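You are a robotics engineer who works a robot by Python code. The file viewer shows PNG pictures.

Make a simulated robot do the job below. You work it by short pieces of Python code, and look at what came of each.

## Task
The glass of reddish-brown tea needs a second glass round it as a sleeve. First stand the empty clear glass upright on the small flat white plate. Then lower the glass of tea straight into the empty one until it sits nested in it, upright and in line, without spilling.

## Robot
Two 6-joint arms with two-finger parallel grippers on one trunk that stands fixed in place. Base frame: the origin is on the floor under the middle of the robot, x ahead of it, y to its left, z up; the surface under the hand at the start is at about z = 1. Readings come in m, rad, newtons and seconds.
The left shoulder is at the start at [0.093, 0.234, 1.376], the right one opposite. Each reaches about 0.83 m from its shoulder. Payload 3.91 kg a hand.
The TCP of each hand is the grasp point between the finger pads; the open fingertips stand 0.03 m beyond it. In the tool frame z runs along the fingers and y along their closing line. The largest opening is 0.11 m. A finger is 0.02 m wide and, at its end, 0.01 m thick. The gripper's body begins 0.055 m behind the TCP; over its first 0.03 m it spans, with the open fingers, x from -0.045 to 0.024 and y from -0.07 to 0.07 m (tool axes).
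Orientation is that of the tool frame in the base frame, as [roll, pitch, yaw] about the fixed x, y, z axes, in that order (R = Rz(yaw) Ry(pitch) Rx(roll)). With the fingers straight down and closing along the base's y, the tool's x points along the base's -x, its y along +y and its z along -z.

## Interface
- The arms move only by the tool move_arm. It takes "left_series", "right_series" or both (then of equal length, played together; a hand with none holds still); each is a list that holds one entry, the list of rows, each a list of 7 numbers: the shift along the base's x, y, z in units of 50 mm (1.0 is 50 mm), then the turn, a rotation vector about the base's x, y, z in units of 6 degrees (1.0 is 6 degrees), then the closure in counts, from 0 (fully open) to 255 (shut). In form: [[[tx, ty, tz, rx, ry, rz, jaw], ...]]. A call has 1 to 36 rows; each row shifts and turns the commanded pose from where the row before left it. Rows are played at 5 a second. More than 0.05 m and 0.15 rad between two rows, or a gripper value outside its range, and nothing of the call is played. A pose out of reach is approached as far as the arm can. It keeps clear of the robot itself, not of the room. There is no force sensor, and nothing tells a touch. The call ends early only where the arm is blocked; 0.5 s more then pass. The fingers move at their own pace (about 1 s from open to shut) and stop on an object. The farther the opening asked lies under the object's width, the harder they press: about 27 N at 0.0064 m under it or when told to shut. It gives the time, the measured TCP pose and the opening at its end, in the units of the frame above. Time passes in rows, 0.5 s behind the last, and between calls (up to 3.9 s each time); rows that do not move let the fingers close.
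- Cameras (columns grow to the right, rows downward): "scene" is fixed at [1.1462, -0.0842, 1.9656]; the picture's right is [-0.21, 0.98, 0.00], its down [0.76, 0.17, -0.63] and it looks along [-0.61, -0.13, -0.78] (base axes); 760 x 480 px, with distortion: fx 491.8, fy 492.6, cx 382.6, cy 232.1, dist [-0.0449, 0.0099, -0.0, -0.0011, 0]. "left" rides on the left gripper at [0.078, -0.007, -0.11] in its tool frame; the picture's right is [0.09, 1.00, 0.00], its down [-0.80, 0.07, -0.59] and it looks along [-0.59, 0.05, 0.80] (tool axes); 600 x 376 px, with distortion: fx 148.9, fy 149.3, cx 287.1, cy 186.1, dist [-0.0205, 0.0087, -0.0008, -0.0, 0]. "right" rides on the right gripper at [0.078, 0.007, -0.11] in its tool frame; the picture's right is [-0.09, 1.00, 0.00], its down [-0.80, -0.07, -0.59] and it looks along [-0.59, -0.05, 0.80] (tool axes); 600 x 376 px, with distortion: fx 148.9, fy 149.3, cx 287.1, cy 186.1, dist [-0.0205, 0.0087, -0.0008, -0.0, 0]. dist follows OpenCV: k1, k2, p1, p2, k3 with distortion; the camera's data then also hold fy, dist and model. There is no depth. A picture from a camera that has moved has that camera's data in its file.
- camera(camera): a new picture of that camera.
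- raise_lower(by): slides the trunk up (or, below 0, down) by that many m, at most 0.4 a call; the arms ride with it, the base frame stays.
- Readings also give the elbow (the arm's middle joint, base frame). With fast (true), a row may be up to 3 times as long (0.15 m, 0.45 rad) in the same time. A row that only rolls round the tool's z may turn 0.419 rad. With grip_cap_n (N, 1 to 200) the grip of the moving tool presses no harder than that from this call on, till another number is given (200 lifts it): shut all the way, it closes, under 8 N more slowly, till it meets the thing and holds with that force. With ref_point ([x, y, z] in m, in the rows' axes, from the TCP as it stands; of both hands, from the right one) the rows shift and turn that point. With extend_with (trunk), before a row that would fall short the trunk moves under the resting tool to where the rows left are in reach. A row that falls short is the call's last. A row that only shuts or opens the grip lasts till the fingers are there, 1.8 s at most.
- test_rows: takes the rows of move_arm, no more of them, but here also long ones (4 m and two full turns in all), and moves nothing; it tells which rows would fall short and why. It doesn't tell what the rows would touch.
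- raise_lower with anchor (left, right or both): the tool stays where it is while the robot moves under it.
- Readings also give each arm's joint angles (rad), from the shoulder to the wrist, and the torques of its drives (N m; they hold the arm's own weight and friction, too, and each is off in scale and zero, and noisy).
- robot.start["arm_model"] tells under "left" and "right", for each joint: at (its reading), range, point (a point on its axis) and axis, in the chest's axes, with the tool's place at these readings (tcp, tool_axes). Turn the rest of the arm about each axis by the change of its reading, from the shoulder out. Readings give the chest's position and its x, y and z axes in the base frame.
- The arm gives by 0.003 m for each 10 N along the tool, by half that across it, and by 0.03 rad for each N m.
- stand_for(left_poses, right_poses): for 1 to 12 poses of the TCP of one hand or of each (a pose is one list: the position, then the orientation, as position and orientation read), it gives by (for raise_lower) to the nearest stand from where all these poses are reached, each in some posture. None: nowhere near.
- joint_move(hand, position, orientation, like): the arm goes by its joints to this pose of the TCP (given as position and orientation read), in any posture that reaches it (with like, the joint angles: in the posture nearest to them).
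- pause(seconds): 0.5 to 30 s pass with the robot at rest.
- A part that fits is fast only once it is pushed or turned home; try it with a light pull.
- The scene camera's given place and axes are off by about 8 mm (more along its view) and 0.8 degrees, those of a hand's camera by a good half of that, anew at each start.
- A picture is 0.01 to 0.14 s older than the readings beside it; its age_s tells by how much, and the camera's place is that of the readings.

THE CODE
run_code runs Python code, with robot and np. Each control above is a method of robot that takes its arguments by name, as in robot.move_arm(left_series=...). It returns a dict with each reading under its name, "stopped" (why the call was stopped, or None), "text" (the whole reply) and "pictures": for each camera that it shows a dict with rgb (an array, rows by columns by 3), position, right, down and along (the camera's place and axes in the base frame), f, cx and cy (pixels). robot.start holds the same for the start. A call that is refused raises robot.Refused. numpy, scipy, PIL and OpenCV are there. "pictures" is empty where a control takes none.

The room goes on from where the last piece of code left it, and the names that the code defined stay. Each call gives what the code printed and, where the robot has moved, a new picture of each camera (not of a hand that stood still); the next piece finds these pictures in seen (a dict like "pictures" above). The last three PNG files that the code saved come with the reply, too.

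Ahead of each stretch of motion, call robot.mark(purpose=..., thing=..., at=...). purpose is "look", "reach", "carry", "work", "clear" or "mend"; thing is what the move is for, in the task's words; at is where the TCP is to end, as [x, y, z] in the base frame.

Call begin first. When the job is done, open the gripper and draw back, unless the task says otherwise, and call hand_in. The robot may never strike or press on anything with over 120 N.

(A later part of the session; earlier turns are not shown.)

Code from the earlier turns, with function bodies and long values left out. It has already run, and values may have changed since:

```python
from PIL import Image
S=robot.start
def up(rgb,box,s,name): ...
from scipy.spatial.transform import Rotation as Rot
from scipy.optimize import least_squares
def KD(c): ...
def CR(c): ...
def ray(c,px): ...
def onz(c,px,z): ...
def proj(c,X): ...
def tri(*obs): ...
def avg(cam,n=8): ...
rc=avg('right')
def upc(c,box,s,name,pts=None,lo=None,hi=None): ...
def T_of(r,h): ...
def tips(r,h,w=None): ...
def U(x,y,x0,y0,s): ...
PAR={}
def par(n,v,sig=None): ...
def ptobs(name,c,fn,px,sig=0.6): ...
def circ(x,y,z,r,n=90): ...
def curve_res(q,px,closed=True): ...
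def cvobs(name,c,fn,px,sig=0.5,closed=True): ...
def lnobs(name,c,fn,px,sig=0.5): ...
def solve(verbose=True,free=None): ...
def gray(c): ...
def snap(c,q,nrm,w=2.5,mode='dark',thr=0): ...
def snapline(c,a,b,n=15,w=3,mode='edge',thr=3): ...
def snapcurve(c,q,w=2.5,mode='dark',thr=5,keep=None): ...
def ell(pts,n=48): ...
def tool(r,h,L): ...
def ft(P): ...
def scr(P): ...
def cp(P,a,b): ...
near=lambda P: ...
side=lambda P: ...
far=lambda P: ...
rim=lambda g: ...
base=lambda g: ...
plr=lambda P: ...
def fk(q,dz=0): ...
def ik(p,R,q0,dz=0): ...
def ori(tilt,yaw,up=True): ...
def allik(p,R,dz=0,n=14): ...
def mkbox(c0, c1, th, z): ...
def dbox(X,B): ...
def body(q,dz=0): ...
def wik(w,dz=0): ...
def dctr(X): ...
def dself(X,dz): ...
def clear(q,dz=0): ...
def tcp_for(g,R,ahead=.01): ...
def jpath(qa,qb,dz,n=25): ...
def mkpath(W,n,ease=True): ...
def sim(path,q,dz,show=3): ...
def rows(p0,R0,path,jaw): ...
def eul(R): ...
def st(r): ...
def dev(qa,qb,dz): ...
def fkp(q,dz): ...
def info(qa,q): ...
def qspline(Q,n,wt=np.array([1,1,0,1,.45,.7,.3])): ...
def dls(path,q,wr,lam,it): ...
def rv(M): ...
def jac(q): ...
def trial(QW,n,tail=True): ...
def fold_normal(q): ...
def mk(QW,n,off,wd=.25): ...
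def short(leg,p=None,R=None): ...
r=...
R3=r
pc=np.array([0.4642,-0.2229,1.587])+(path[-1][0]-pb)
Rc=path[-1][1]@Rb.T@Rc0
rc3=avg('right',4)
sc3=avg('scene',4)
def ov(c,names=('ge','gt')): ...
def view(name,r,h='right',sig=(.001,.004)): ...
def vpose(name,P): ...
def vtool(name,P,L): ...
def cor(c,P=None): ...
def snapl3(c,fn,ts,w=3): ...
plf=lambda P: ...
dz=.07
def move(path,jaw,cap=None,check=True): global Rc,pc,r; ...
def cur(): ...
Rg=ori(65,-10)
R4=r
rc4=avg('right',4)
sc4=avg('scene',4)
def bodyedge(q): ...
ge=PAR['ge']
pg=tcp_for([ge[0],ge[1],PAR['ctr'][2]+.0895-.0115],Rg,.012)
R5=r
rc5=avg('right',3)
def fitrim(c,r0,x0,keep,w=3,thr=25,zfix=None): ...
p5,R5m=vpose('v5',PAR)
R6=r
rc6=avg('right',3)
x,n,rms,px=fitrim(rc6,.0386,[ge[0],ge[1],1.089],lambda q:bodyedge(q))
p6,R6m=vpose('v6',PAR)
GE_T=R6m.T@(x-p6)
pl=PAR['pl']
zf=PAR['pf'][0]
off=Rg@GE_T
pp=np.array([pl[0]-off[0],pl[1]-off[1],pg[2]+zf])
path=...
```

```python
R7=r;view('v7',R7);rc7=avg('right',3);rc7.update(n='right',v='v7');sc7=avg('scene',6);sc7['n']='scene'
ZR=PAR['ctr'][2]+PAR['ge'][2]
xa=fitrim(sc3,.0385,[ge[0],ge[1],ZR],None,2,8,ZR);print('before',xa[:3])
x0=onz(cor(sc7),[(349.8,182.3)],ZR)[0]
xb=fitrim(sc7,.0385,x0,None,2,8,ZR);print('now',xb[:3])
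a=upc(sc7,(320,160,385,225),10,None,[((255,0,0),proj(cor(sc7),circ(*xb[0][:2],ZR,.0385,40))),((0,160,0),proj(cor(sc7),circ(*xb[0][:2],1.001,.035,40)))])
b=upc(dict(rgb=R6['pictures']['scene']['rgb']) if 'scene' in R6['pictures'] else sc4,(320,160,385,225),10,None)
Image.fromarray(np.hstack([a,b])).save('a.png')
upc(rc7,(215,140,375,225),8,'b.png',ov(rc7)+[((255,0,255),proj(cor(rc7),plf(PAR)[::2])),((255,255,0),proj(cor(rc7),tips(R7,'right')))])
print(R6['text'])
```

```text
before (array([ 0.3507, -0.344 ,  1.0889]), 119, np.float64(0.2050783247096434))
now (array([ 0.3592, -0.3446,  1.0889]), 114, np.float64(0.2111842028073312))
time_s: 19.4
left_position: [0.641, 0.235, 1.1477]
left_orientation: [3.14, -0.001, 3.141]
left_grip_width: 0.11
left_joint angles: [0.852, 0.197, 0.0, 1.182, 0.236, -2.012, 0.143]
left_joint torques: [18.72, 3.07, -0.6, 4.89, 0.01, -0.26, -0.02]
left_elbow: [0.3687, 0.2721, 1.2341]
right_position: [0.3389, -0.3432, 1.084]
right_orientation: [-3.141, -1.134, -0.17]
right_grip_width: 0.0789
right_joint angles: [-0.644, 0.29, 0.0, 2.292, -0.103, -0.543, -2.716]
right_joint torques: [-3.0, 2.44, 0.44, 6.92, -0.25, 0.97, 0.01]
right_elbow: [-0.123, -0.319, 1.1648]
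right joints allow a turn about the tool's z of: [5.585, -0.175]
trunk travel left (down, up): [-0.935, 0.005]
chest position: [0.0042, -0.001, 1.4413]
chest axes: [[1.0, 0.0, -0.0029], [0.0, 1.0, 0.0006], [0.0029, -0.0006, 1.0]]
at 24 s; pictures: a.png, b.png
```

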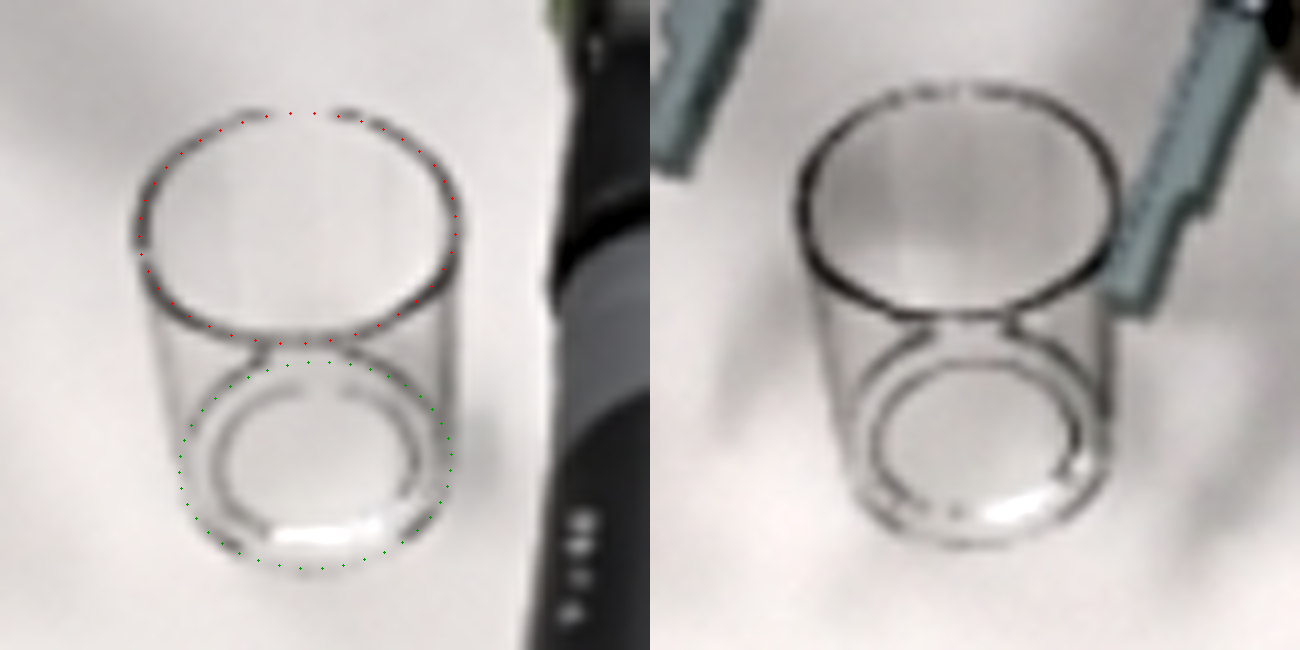

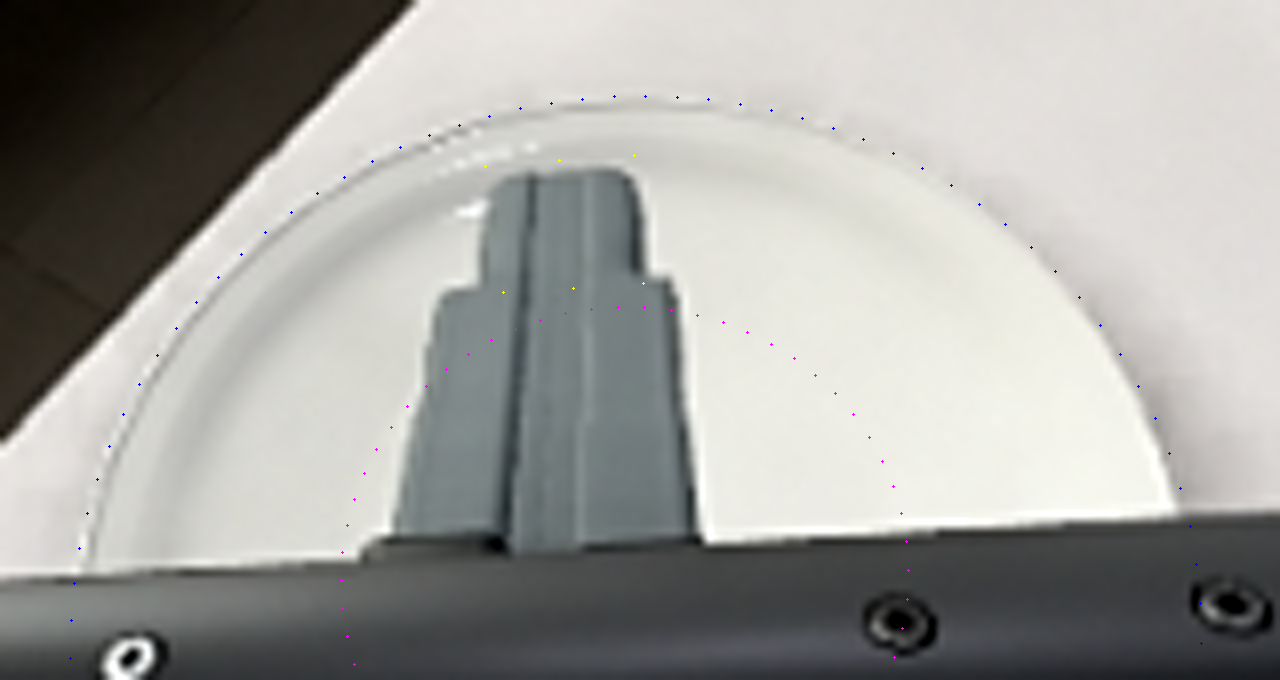

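```python
def intool(c,rr):
    p,R=T_of(rr,'right');e=dict(c);e['position']=R.T@(np.array(c['position'])-p)
    for k in('right','down','along'): e[k]=R.T@np.array(c[k])
    e['v']=None;return e
for nm,c,rr in(('0',rc,S),('3',rc3,R3),('4',rc4,R4),('5',rc5,R5),('6',rc6,R6),('7',rc7,R7)):
    e=intool(c,rr);print(nm,e['position'],e['right'],e['along'])
CT=intool(rc,S)
def tcam(c):
    e=dict(CT);e['rgb']=c['rgb'];e.pop('f32',None)
    if 'f32' in c: e['f32']=c['f32']
    return e
UP=ori(65,0).T@[0,0,1.]
def ring(x,n,r0,N=120):
    n=n/np.linalg.norm(n);a=np.cross(n,[0,1,0.]);a/=np.linalg.norm(a);b=np.cross(n,a);t=np.linspace(0,2*np.pi,N,endpoint=False)[:,None]
    return np.array(x)+r0*(np.cos(t)*a+np.sin(t)*b)
def fitring(c,x0,n0=UP,r0=.0386,tilt=True,keep=bodyedge,w=3,thr=25):
    c=tcam(c);e=cor(c);v=np.r_[x0,0,0]
    nn=lambda v:Rot.from_rotvec([0,v[3],0]).apply(n0)+np.array([0,v[4],0]) if tilt else n0
    for it in range(3):
        px=snapcurve(c,proj(e,ring(v[:3],nn(v),r0)),w,keep=keep,thr=thr)
        s=least_squares(lambda v:np.r_[curve_res(proj(e,ring(v[:3],nn(v),r0,240)),px),v[3:]*1e-2],v,x_scale=.01,loss='soft_l1',f_scale=.3);v=s.x;w=2
    return v,nn(v),len(px),round(float(np.sqrt(np.mean(s.fun**2))),3),px
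for c in(rc5,rc6):
    for tl in(False,True): print(fitring(c,[.0098,0,.0075],tilt=tl)[:4])
a=upc(rc5,(225,135,365,215),9,None,lo=30,hi=255);b=upc(rc6,(225,135,365,215),9,None,lo=30,hi=255)
Image.fromarray(np.vstack([a,b])).save('a.png')
```

```text
0 [ 0.079   0.0061 -0.1094] [-0.0884  0.996  -0.001 ] [-0.5927 -0.0518  0.8037]
3 [ 0.0782  0.0068 -0.1091] [-0.0872  0.9963 -0.    ] [-0.593  -0.0519  0.8036]
4 [ 0.0768  0.0067 -0.1099] [-0.0881  0.9961  0.0017] [-0.5907 -0.0537  0.8051]
5 [ 0.0781  0.0062 -0.1086] [-0.0888  0.9961  0.0006] [-0.5926 -0.0534  0.8037]
6 [ 0.0779  0.0074 -0.1099] [-0.0883  0.9961 -0.0013] [-0.5909 -0.0513  0.8051]
7 [ 0.0778  0.0066 -0.1094] [-0.0882  0.996   0.0026] [-0.5903 -0.0542  0.8054]
(array([ 0.0107, -0.0004,  0.007 ,  0.    ,  0.    ]), array([ 0.9063,  0.    , -0.4226]), 107, 0.389)
(array([ 0.0094, -0.0006,  0.0081,  0.0494,  0.0027]), array([ 0.8843,  0.0027, -0.4668]), 105, 0.215)
(array([ 0.0106, -0.0001,  0.0072,  0.    ,  0.    ]), array([ 0.9063,  0.    , -0.4226]), 107, 0.378)
(array([ 0.0094, -0.0002,  0.0083,  0.0431,  0.0047]), array([ 0.8873,  0.0047, -0.4612]), 105, 0.22)
at 24 s; pictures: a.png
```

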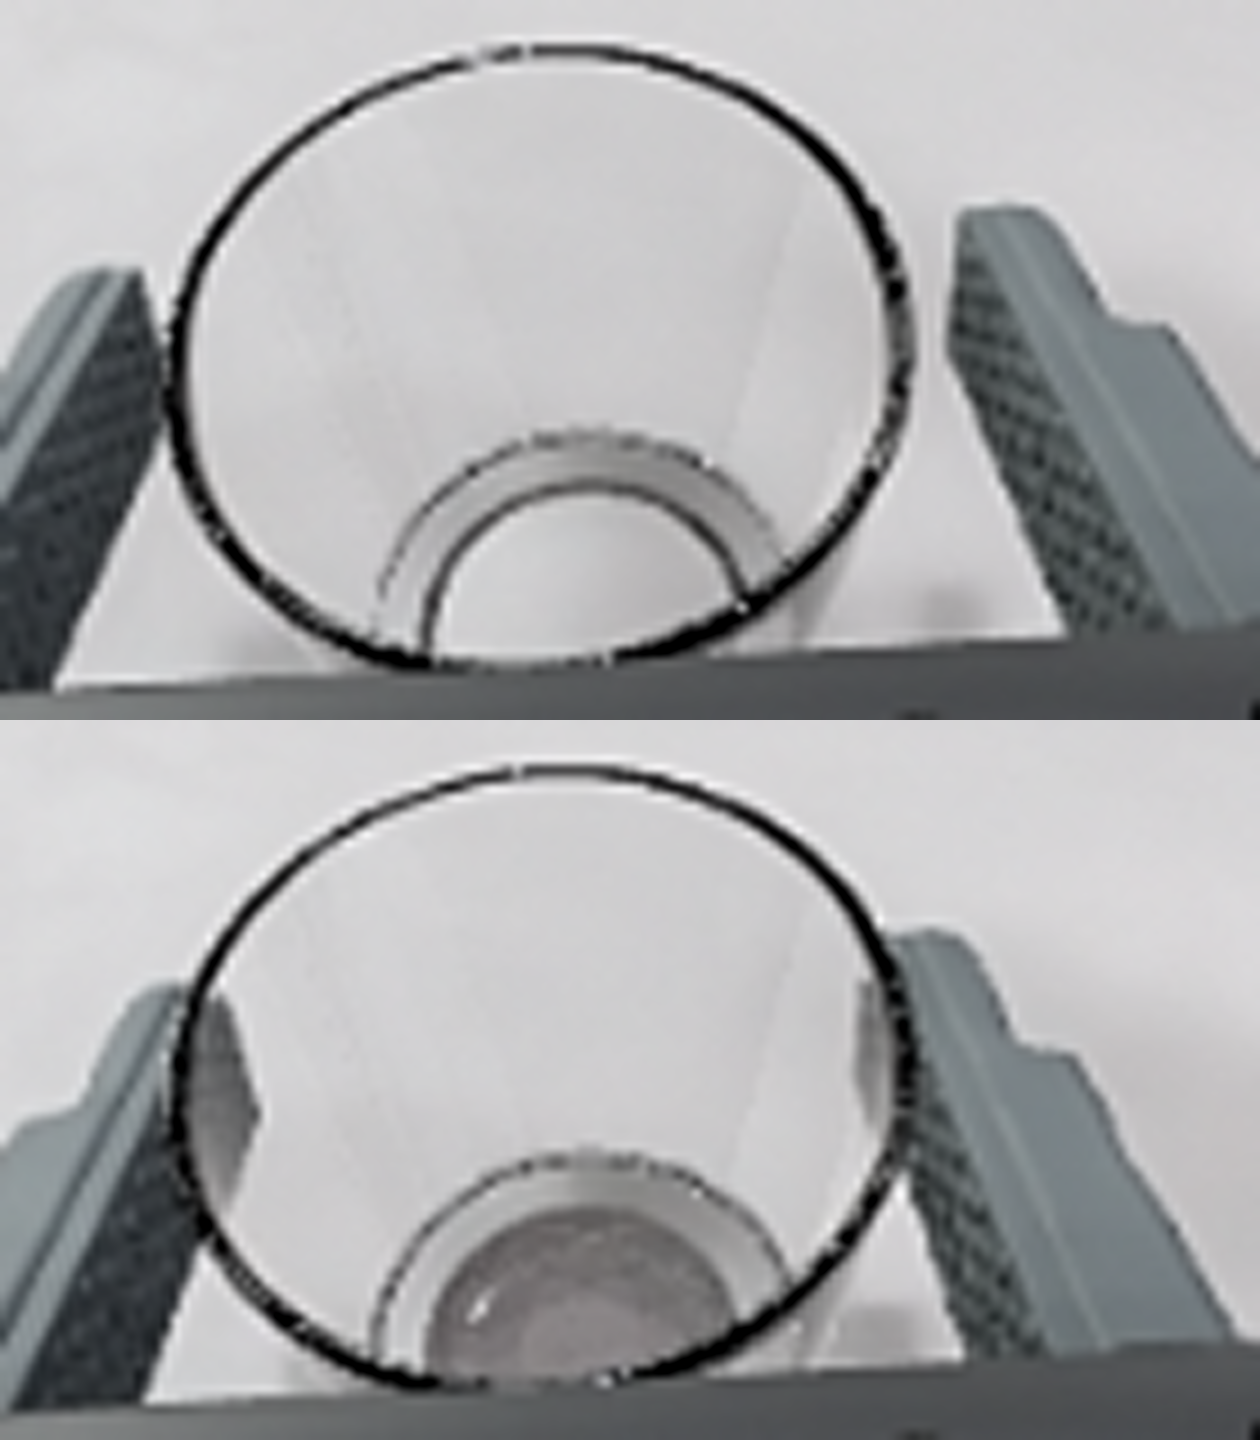

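```python
gx=xb[0][:2]+(PAR['ge'][:2]-xa[0][:2]);print(gx)
pg=tcp_for([gx[0],gx[1],1.0892-.024],Rg,.006);print(pg)
path=mkpath([cur(),[.785,-.228,1.145,65,-10],[.68,-.245,1.195,65,-10],[.53,-.285,1.21,65,-10],[.415,-.338,1.168,65,-10],[pg[0]+.018,pg[1]-.003,1.128,65,-10],[pg[0]+.003,pg[1]-.0005,1.095,65,-10],[*pg,65,-10]],22,ease=(.2,.4))
sim(path,np.array(r['right_joint angles']),dz,2)
robot.mark(purpose='mend',thing='empty clear glass',at=[float(a) for a in pg])
move(path,np.r_[np.zeros(19),[20]*3],cap=200);
R8=r;rc8=avg('right',3);rc8.update(n='right')
f8=fitring(rc8,Rg.T@(np.r_[gx,1.0892]-pg),tilt=False);print(f8[:4],Rg.T@(np.r_[gx,1.0892]-pg))
upc(rc8,(210,115,370,220),8,'a.png',[((255,0,0),f8[4])]);
```

```text
[ 0.3594 -0.3445]
[ 0.3541 -0.3435  1.0677]
1 [ 0.804 -0.226  1.12 ] e0.000 [ 0.75  0.07  0.    0.93 -0.39 -0.6  -2.58] [0.204 0.108 0.093] dq0.12
3 [ 0.763 -0.231  1.161] e0.000 [ 0.63  0.07  0.    1.28 -0.29 -0.82 -2.73] [0.2   0.111 0.079] dq0.19
5 [ 0.702 -0.241  1.19 ] e0.000 [ 0.49  0.06  0.    1.62 -0.24 -1.01 -2.82] [0.199 0.083 0.062] dq0.16
7 [ 0.636 -0.255  1.202] e0.000 [ 0.35  0.07  0.    1.9  -0.2  -1.14 -2.88] [0.189 0.061 0.049] dq0.13
9 [ 0.57  -0.272  1.209] e0.000 [ 0.21  0.1   0.    2.14 -0.15 -1.23 -2.91] [0.176 0.052 0.048] dq0.11
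11 [ 0.506 -0.295  1.208] e0.000 [ 0.04  0.2   0.    2.33 -0.08 -1.27 -2.87] [0.151 0.054 0.069] dq0.09
13 [ 0.448 -0.325  1.186] e0.000 [-0.18  0.35  0.    2.42 -0.02 -1.14 -2.73] [0.103 0.078 0.102] dq0.12
15 [ 0.396 -0.343  1.154] e0.000 [-0.42  0.42  0.    2.44 -0.05 -0.92 -2.64] [0.084 0.129 0.113] dq0.12
17 [ 0.363 -0.345  1.113] e0.000 [-0.56  0.36  0.    2.36 -0.09 -0.7  -2.67] [0.092 0.101 0.096] dq0.10
19 [ 0.355 -0.344  1.08 ] e0.000 [-0.6   0.29  0.    2.27 -0.1  -0.56 -2.72] [0.098 0.068 0.08 ] dq0.05
21 [ 0.354 -0.344  1.068] e0.000 [-0.6   0.27  0.    2.23 -0.1  -0.52 -2.74] [0.098 0.056 0.076] dq0.01
max err 0.0000 min clear [0.0842 0.0516 0.0467] max dq 0.19
stopped None t 28.8 p [0.355, -0.3431, 1.0688] w 0.1016 
 q [-0.599, 0.269, 0.0, 2.224, -0.101, -0.52, -2.735] tau [-2.91, 3.19, 0.42, 6.34, -0.22, 0.77, -0.01] elbow [-0.1092, -0.316, 1.1542] chest [0.0041, -0.0003, 1.4412]
 aim [ 0.3541 -0.3435  1.0677] off [0.0009 0.0004 0.0011] turn off [ 0.0002 -0.0006  0.0001]
(array([ 0.0226,  0.0003, -0.0045,  0.    ,  0.    ]), array([ 0.9063,  0.    , -0.4226]), 109, 0.467) [ 0.0218  0.     -0.0041]
at 29 s; pictures: scene, right, a.png
```

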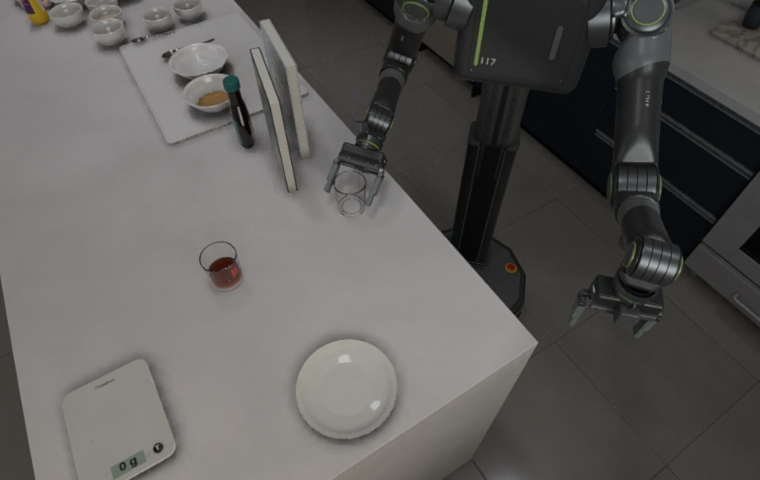

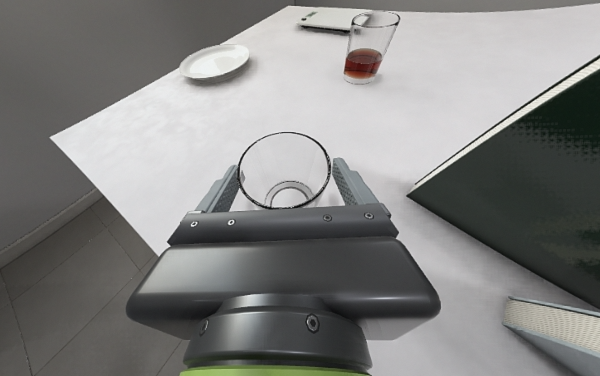

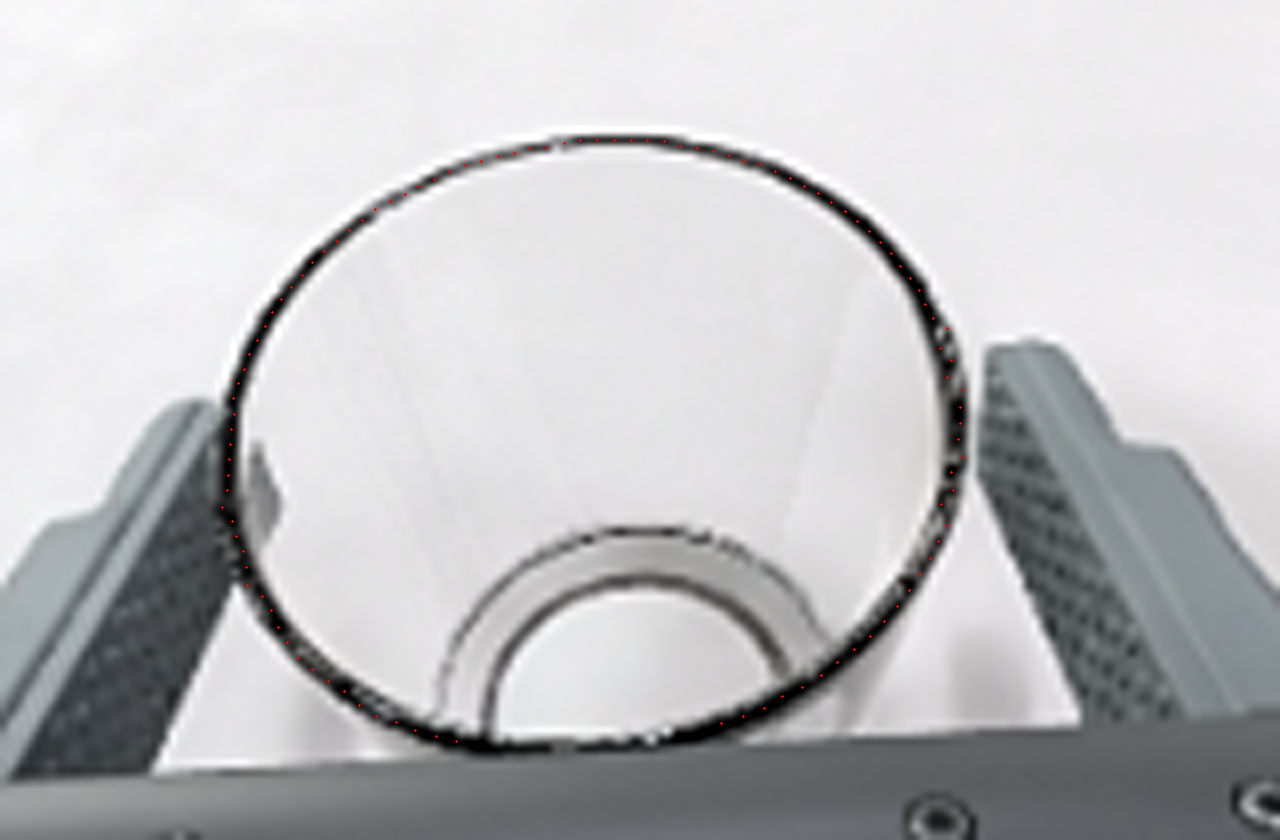

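```python
robot.mark(purpose='mend',thing='empty clear glass',at=[float(a) for a in pg+[0,0,.012]])
move([(pc,Rc),(pc,Rc)]+[(pc+[0,0,h],Rc) for h in(.003,.008,.012)],255,check=False);
R9=r;rc9=avg('right',3);rc9.update(n='right')
for c in (rc8,rc9):
  for tl in(False,True): print(fitring(c,f8[0][:3],tilt=tl)[:4])
upc(rc9,(210,115,370,220),8,'a.png');
```

```text
stopped None t 31.1 p [0.3527, -0.3428, 1.08] w 0.0774 
 q [-0.599, 0.29, 0.0, 2.265, -0.098, -0.567, -2.721] tau [-1.37, 3.01, 0.35, 7.81, -0.44, 1.16, -0.08] elbow [-0.1122, -0.3234, 1.1588] chest [0.0043, -0.0006, 1.4412]
 aim [ 0.3541 -0.3435  1.0797] off [-0.0014  0.0007  0.0003] turn off [-0.0003  0.0046  0.0022]
(array([ 0.0226,  0.0003, -0.0045,  0.    ,  0.    ]), array([ 0.9063,  0.    , -0.4226]), 109, 0.467)
(array([ 0.0215,  0.0002, -0.0033,  0.0389,  0.0054]), array([ 0.8892,  0.0054, -0.4575]), 107, 0.313)
(array([ 0.022 ,  0.    , -0.0044,  0.    ,  0.    ]), array([ 0.9063,  0.    , -0.4226]), 106, 0.507)
(array([ 0.0206, -0.0004, -0.003 ,  0.0484,  0.0001]), array([ 0.8848,  0.0001, -0.4659]), 105, 0.357)
at 31 s; pictures: scene, right, a.png
```

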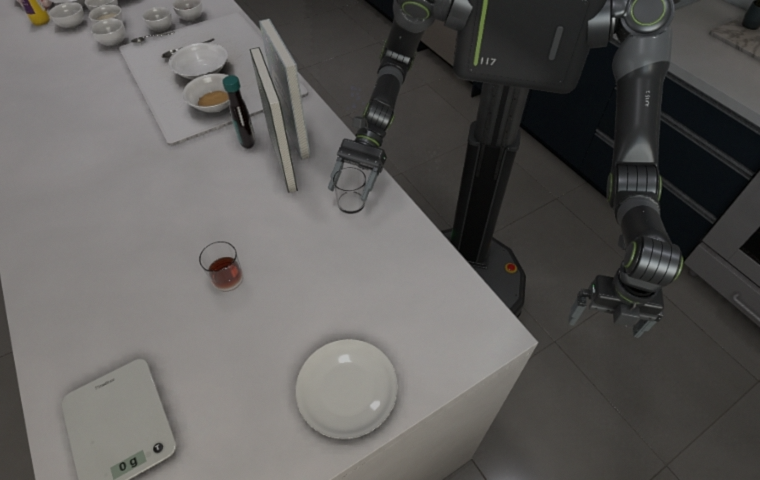

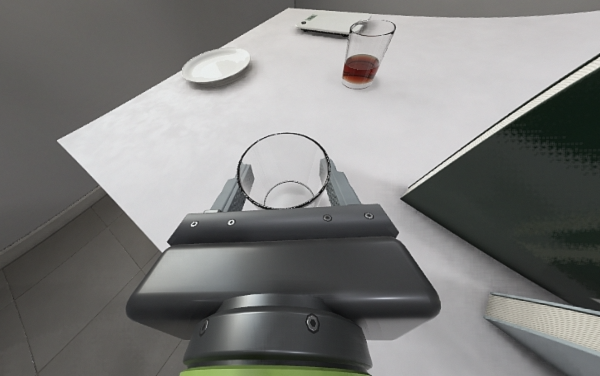

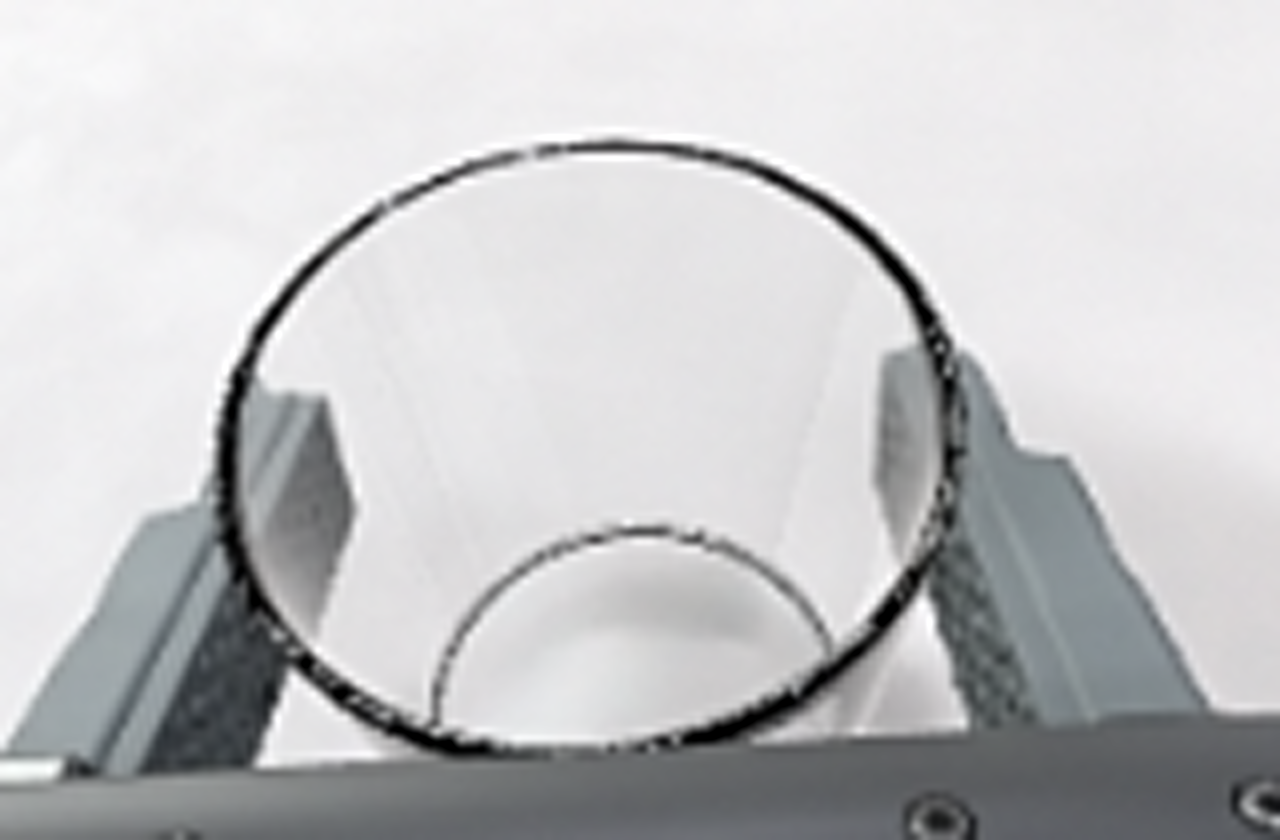

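```python
r=robot.pause(seconds=2);st(r)
rc9b=avg('right',3);rc9b.update(n='right')
for tl in(False,True): print(fitring(rc9b,f8[0][:3],tilt=tl)[:4])
GE_T=fitring(rc9b,f8[0][:3],tilt=False)[0][:3]
off=Rg@GE_T;pp=np.array([pl[0]-off[0],pl[1]-off[1],pg[2]+zf]);print('place',pp)
path=mkpath([cur(),[.375,-.338,1.11,65,-10],[.44,-.315,1.145,65,-10],[.55,-.28,1.16,65,-10],[.68,-.248,1.155,65,-10],[.785,-.23,1.13,65,-10],[pp[0]-.004,pp[1],1.103,65,-10],[pp[0],pp[1],pp[2]+.010,65,-10]],22)
sim(path,np.array(r['right_joint angles']),dz,2);
```

```text
stopped None t 33.1 p [0.3531, -0.3427, 1.0802] w 0.0774 
 q [-0.599, 0.288, 0.0, 2.267, -0.098, -0.567, -2.723] tau [-1.71, 3.41, 0.38, 7.36, -0.41, 1.24, 0.01] elbow [-0.1097, -0.322, 1.1575] chest [0.0044, -0.0006, 1.4412]
(array([ 0.022 ,  0.    , -0.0044,  0.    ,  0.    ]), array([ 0.9063,  0.    , -0.4226]), 106, 0.514)
(array([ 0.0205, -0.0004, -0.0029,  0.0505, -0.0004]), array([ 0.8838, -0.0004, -0.4678]), 105, 0.36)
place [ 0.8188 -0.2274  1.0732]
1 [ 0.362 -0.342  1.095] e0.000 [-0.57  0.3   0.    2.31 -0.09 -0.63 -2.72] [0.096 0.083 0.083] dq0.05
3 [ 0.394 -0.332  1.125] e0.000 [-0.44  0.29  0.    2.36 -0.06 -0.82 -2.76] [0.096 0.113 0.085] dq0.10
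5 [ 0.447 -0.313  1.147] e0.000 [-0.25  0.21  0.    2.34 -0.07 -0.98 -2.84] [0.115 0.103 0.071] dq0.10
7 [ 0.504 -0.294  1.157] e0.000 [-0.06  0.13  0.    2.23 -0.11 -1.06 -2.9 ] [0.151 0.076 0.055] dq0.09
9 [ 0.562 -0.277  1.16 ] e0.000 [ 0.1   0.08  0.    2.07 -0.16 -1.06 -2.91] [0.185 0.059 0.043] dq0.09
11 [ 0.621 -0.261  1.158] e0.000 [ 0.25  0.06  0.    1.87 -0.2  -1.01 -2.88] [0.19  0.055 0.04 ] dq0.10
13 [ 0.681 -0.248  1.155] e0.000 [ 0.4   0.05  0.    1.65 -0.24 -0.94 -2.82] [0.196 0.067 0.051] dq0.12
15 [ 0.74  -0.237  1.145] e0.000 [ 0.55  0.06  0.    1.37 -0.29 -0.82 -2.74] [0.201 0.094 0.068] dq0.15
17 [ 0.792 -0.229  1.126] e0.000 [ 0.7   0.07  0.    1.03 -0.36 -0.65 -2.62] [0.201 0.115 0.088] dq0.17
19 [ 0.817 -0.227  1.097] e0.000 [ 0.81  0.07  0.    0.74 -0.48 -0.48 -2.46] [0.206 0.085 0.1  ] dq0.12
21 [ 0.819 -0.227  1.083] e0.000 [ 0.83  0.07  0.    0.65 -0.56 -0.42 -2.37] [0.208 0.072 0.102] dq0.02
max err 0.0000 min clear [0.0944 0.0552 0.0398] max dq 0.17
at 33 s; pictures: scene
```

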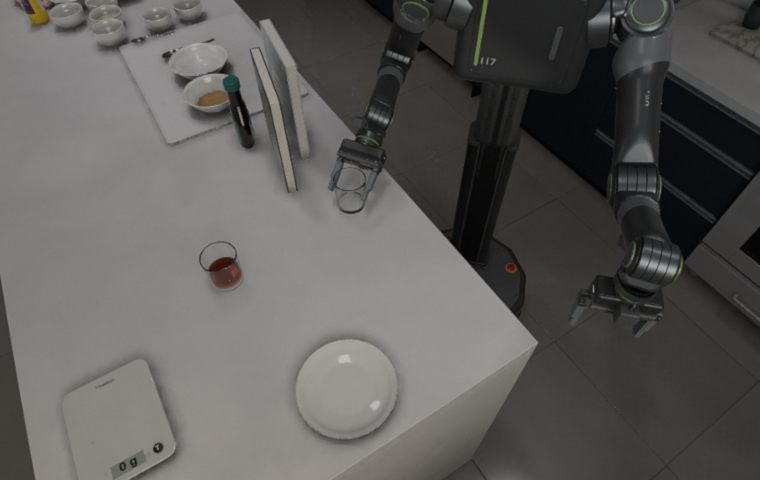

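```python
robot.mark(purpose='carry',thing='empty clear glass',at=[float(a) for a in pp])
move(path,255);
R10=r;rc10=avg('right',3);rc10.update(n='right');sc10=avg('scene',4);sc10['n']='scene'
for tl in(False,True): print(fitring(rc10,f8[0][:3],tilt=tl)[:4])
gr=pc+Rc@GE_T;print('rim expected',gr)
upc(rc10,(210,115,370,220),8,'a.png');
upc(sc10,(290,320,410,445),9,'b.png',[((255,0,0),proj(cor(sc10),circ(*gr,.0386,40))),((0,160,0),proj(cor(sc10),circ(gr[0],gr[1],gr[2]-.089,.035,40))),((255,0,255),proj(cor(sc10),plf(PAR)[::3]))]);
```

```text
stopped None t 38.6 p [0.8184, -0.2262, 1.0848] w 0.0774 
 q [0.815, 0.073, 0.0, 0.686, -0.529, -0.44, -2.409] tau [20.61, 3.42, 0.54, 7.88, -0.57, 1.09, 0.03] elbow [0.3569, -0.2266, 1.2146] chest [0.009, 0.0005, 1.4405]
 aim [ 0.8188 -0.2274  1.0832] off [-0.0004  0.0012  0.0016] turn off [-0.0009  0.0037  0.0013]
(array([ 0.022 ,  0.0002, -0.0042,  0.    ,  0.    ]), array([ 0.9063,  0.    , -0.4226]), 104, 0.497)
(array([ 0.0205, -0.0002, -0.0027,  0.0514,  0.0076]), array([ 0.8834,  0.0076, -0.4687]), 105, 0.377)
rim expected [ 0.824  -0.2283  1.105 ]
at 39 s; pictures: scene, right, a.png, b.png
```

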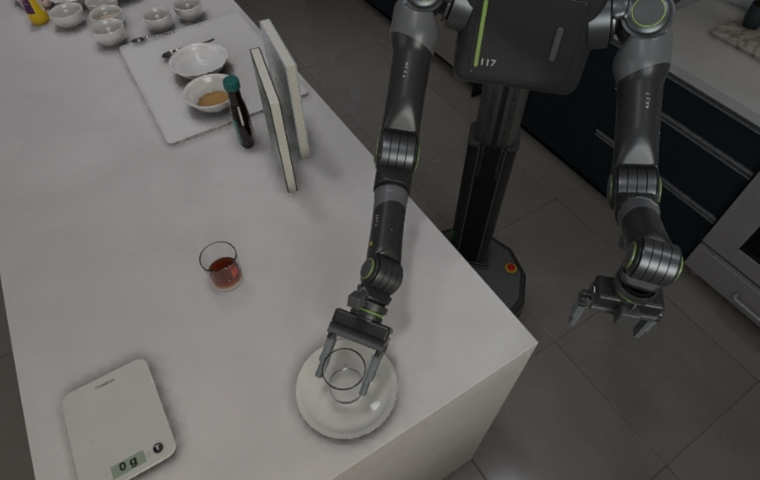

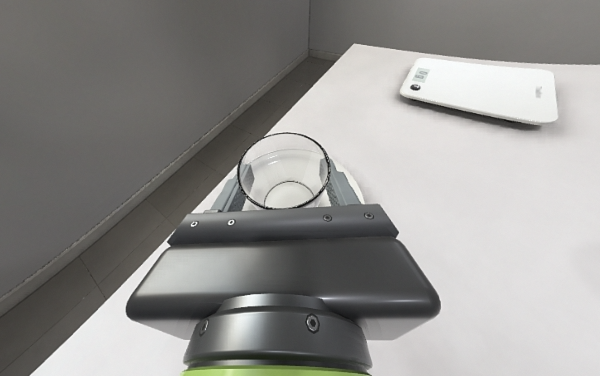

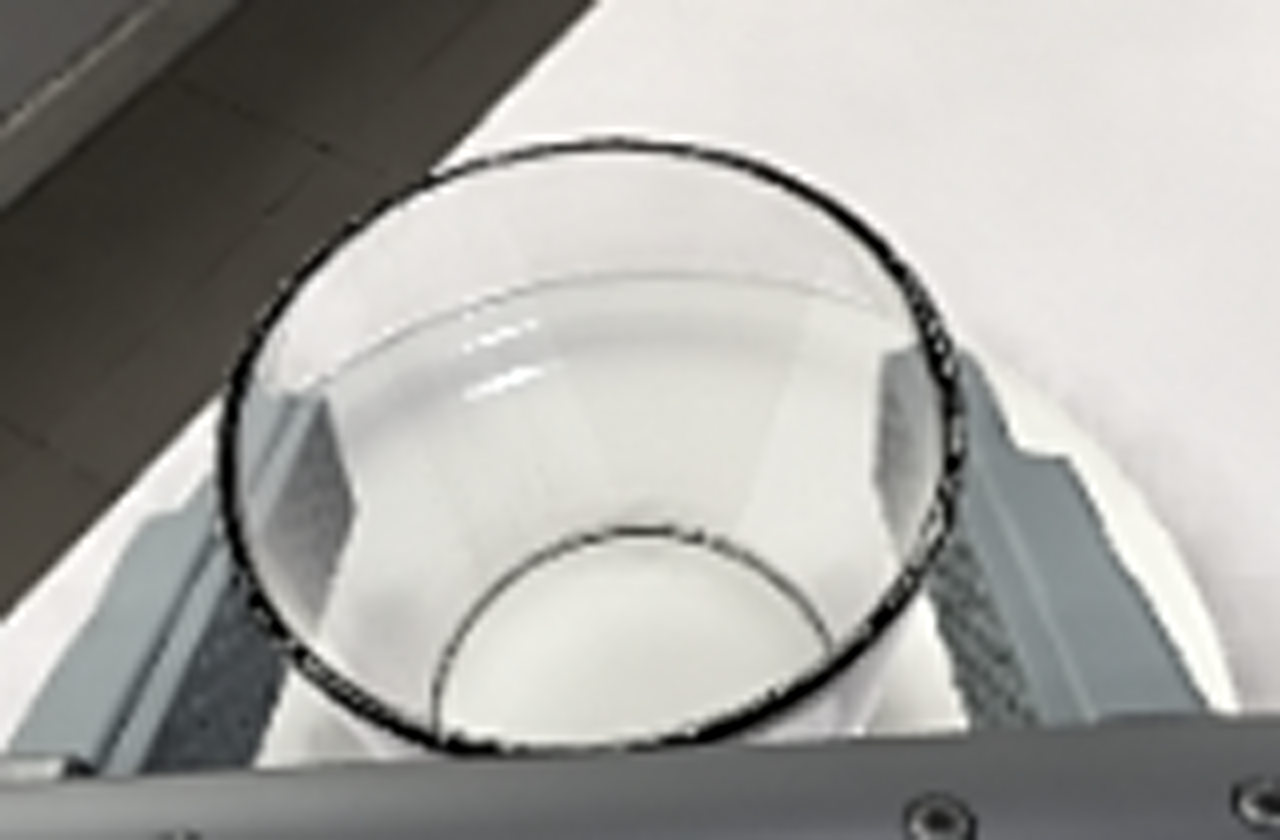

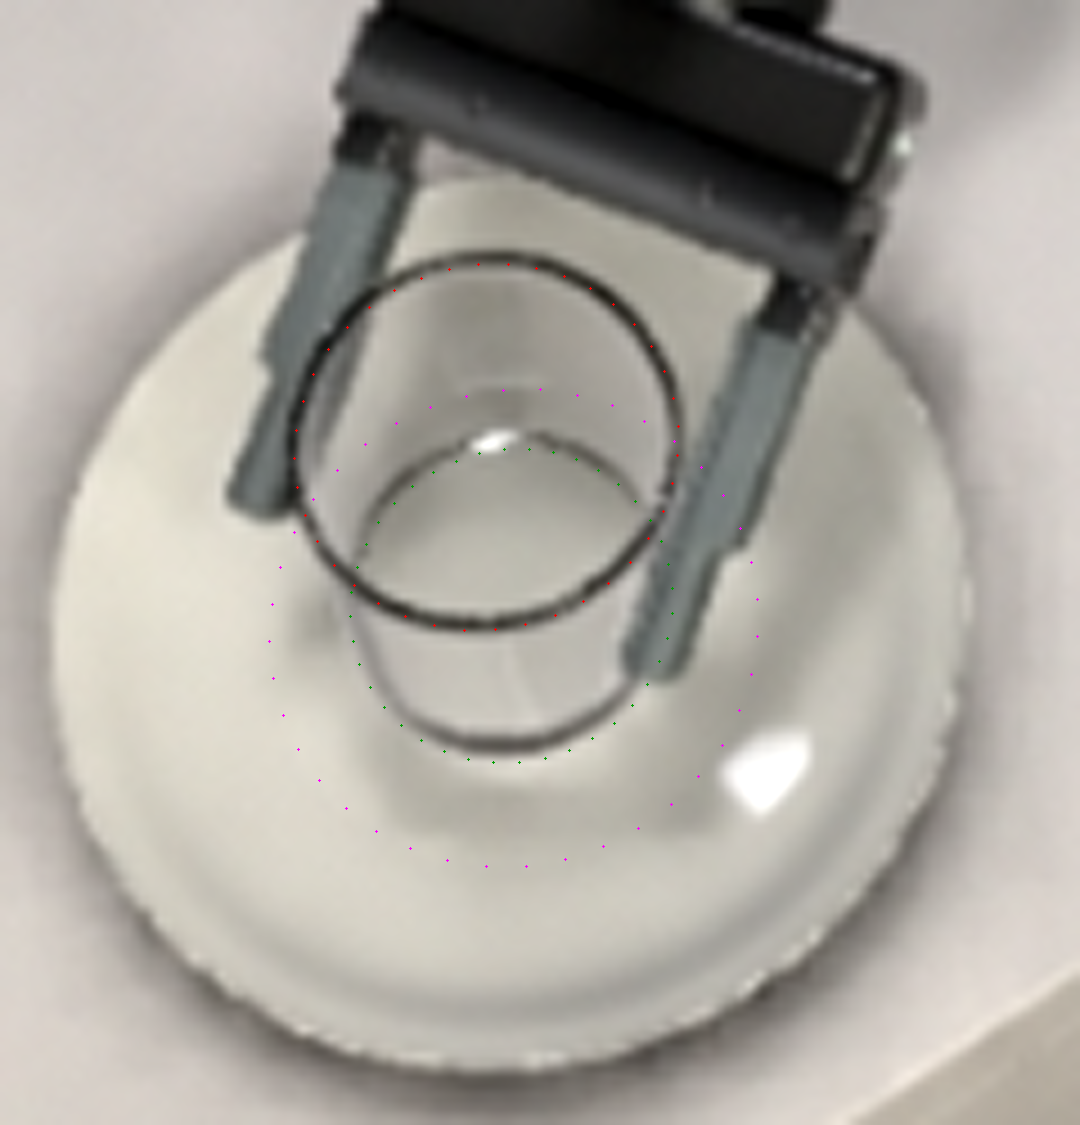

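```python
robot.mark(purpose='carry',thing='empty clear glass',at=[float(a) for a in pp])
move([(np.array([pc[0],pc[1],z]),Rc) for z in(1.0795,1.076,1.074,1.0727)],255);
R11=r;rc11=avg('right',3);rc11.update(n='right');sc11=avg('scene',4);sc11['n']='scene'
for tl in(False,True): print(fitring(rc11,f8[0][:3],tilt=tl)[:4])
upc(rc11,(210,115,370,220),8,'a.png');
upc(sc11,(290,320,410,445),9,'b.png');
```

```text
stopped None t 39.6 p [0.8201, -0.227, 1.0755] w 0.0774 
 q [0.829, 0.072, 0.0, 0.621, -0.593, -0.396, -2.337] tau [18.02, 3.08, 0.32, 5.34, -0.35, 0.45, 0.0] elbow [0.357, -0.2252, 1.2216] chest [0.0074, 0.0001, 1.4403]
 aim [ 0.8188 -0.2274  1.0727] off [0.0013 0.0004 0.0028] turn off [-0.0005 -0.0015  0.004 ]
(array([ 0.0221,  0.0002, -0.0043,  0.    ,  0.    ]), array([ 0.9063,  0.    , -0.4226]), 104, 0.463)
(array([ 0.0207, -0.0001, -0.0029,  0.0468,  0.0105]), array([ 0.8855,  0.0105, -0.4646]), 106, 0.366)
at 40 s; pictures: scene, right, a.png, b.png
```

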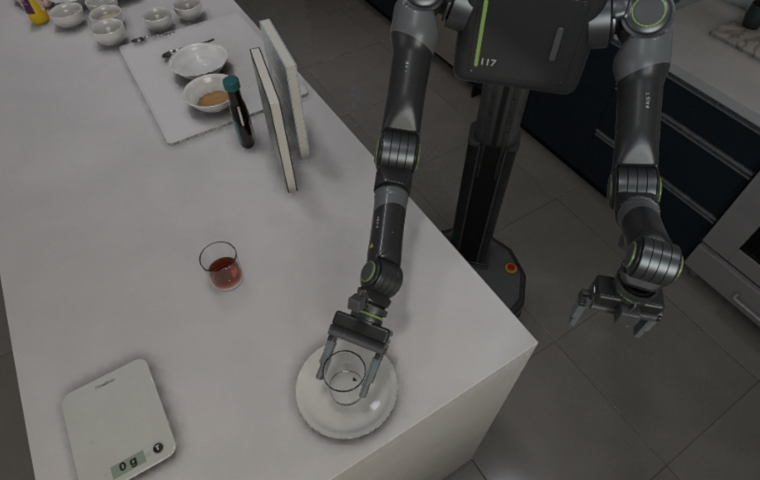

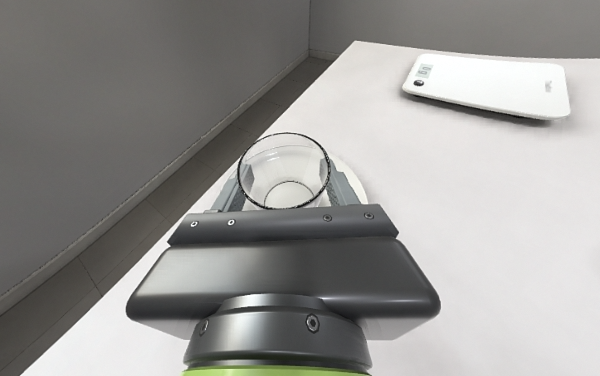

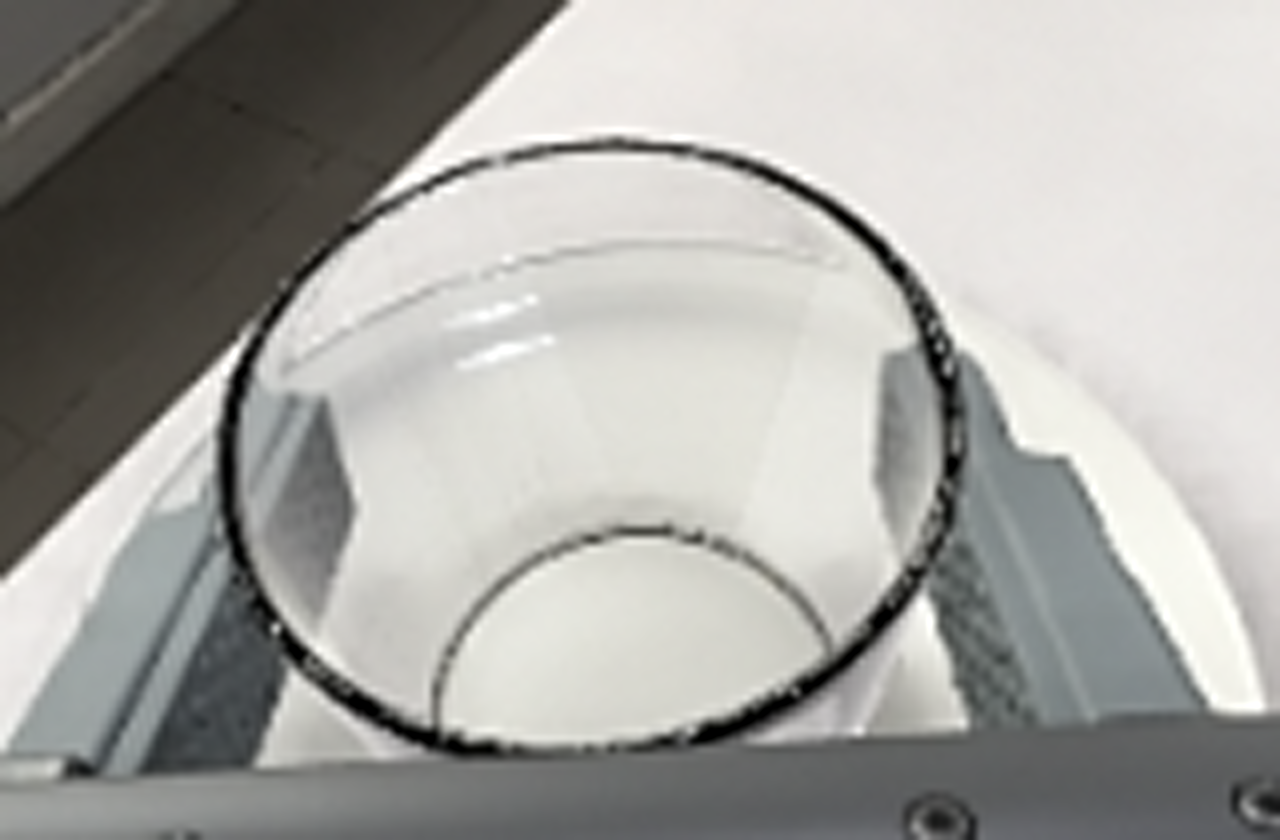

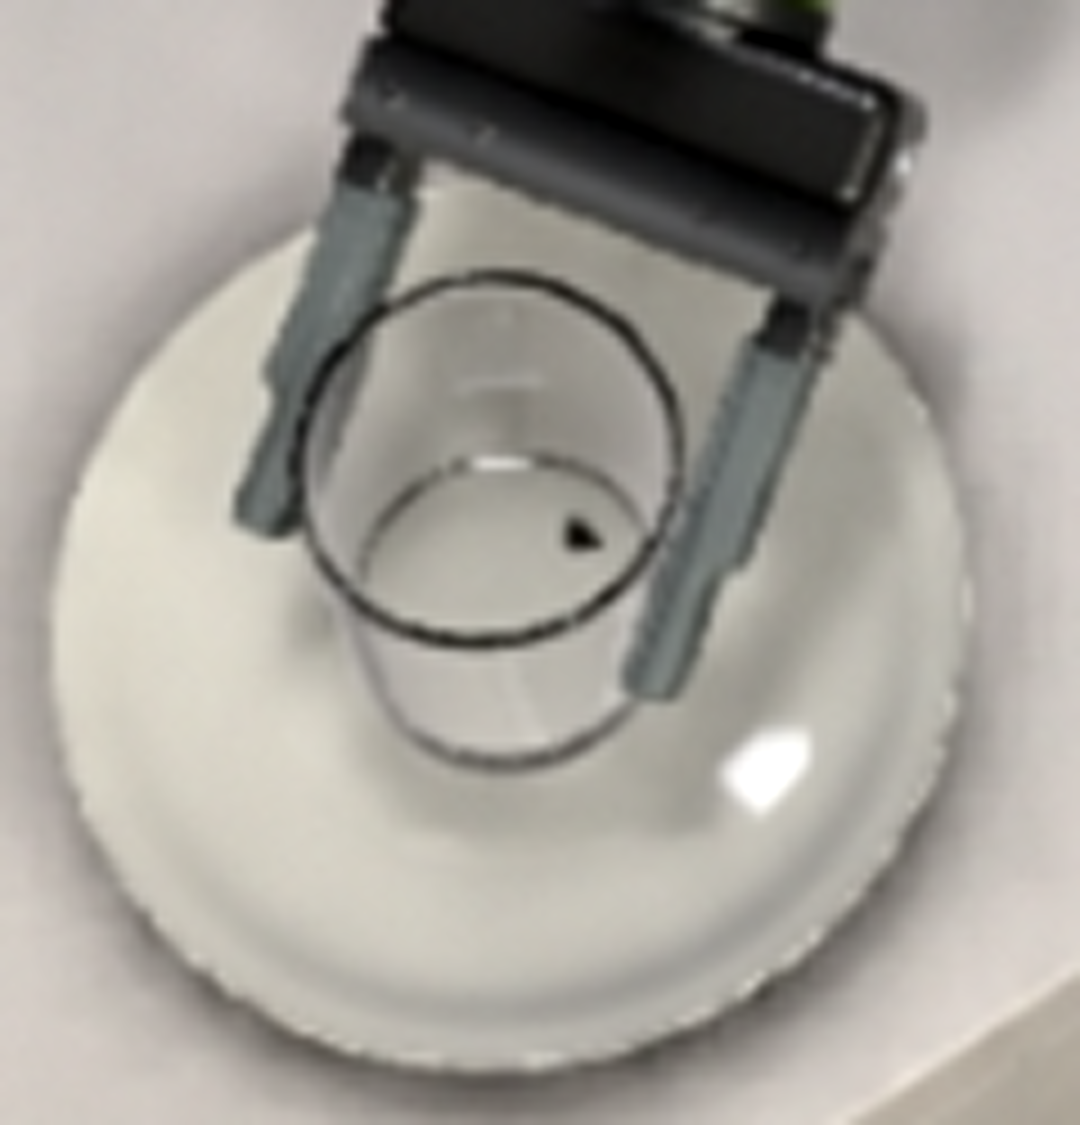

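```python
robot.mark(purpose='clear',thing='empty clear glass',at=[float(a) for a in pc])
move([(pc,Rc)],0,check=False);
R12=r;rc12=avg('right',4);rc12.update(n='right');sc12=avg('scene',8);sc12['n']='scene'
pc12,Rc12=pc.copy(),Rc.copy()
for tl in(False,True): print(fitring(rc12,f8[0][:3],tilt=tl)[:4])
SL_T=fitring(rc12,f8[0][:3],tilt=False)[0][:3];p,R=T_of(r,'right');print('sleeve rim by hand cam',p+R@SL_T,pc+Rc@SL_T)
xs=fitrim(sc12,.0386,[.824,-.228,1.095],None,2,8);print('scene free',xs[:3]);xs=fitrim(sc12,.0386,[.824,-.228,1.095],None,2,8,1.096);print(xs[:3])
upc(rc12,(210,115,370,220),8,'a.png');
upc(sc12,(290,320,410,445),9,'b.png',[((255,0,0),xs[3])]);
```

```text
stopped None t 40.7 p [0.8181, -0.2281, 1.0739] w 0.1094 
 q [0.831, 0.072, 0.0, 0.616, -0.599, -0.394, -2.332] tau [18.47, 2.13, -0.07, 6.5, -0.45, 0.68, 0.04] elbow [0.3635, -0.2239, 1.2193] chest [0.0075, 0.0001, 1.4402]
 aim [ 0.8188 -0.2274  1.0727] off [-0.0007 -0.0007  0.0012] turn off [-0.0014  0.0007  0.0013]
(array([ 0.0239,  0.0006, -0.0051,  0.    ,  0.    ]), array([ 0.9063,  0.    , -0.4226]), 111, 0.476)
(array([ 0.0223,  0.0002, -0.0031,  0.0517,  0.0033]), array([ 0.8832,  0.0033, -0.4689]), 109, 0.352)
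sleeve rim by hand cam [ 0.8234 -0.2296  1.0977] [ 0.8241 -0.2289  1.0965]
scene free (array([ 0.8238, -0.2288,  1.0967]), 120, np.float64(0.12901794101585243))
(array([ 0.8236, -0.229 ,  1.095 ]), 120, np.float64(0.12458485038545475))
at 41 s; pictures: scene, right, a.png, b.png
```

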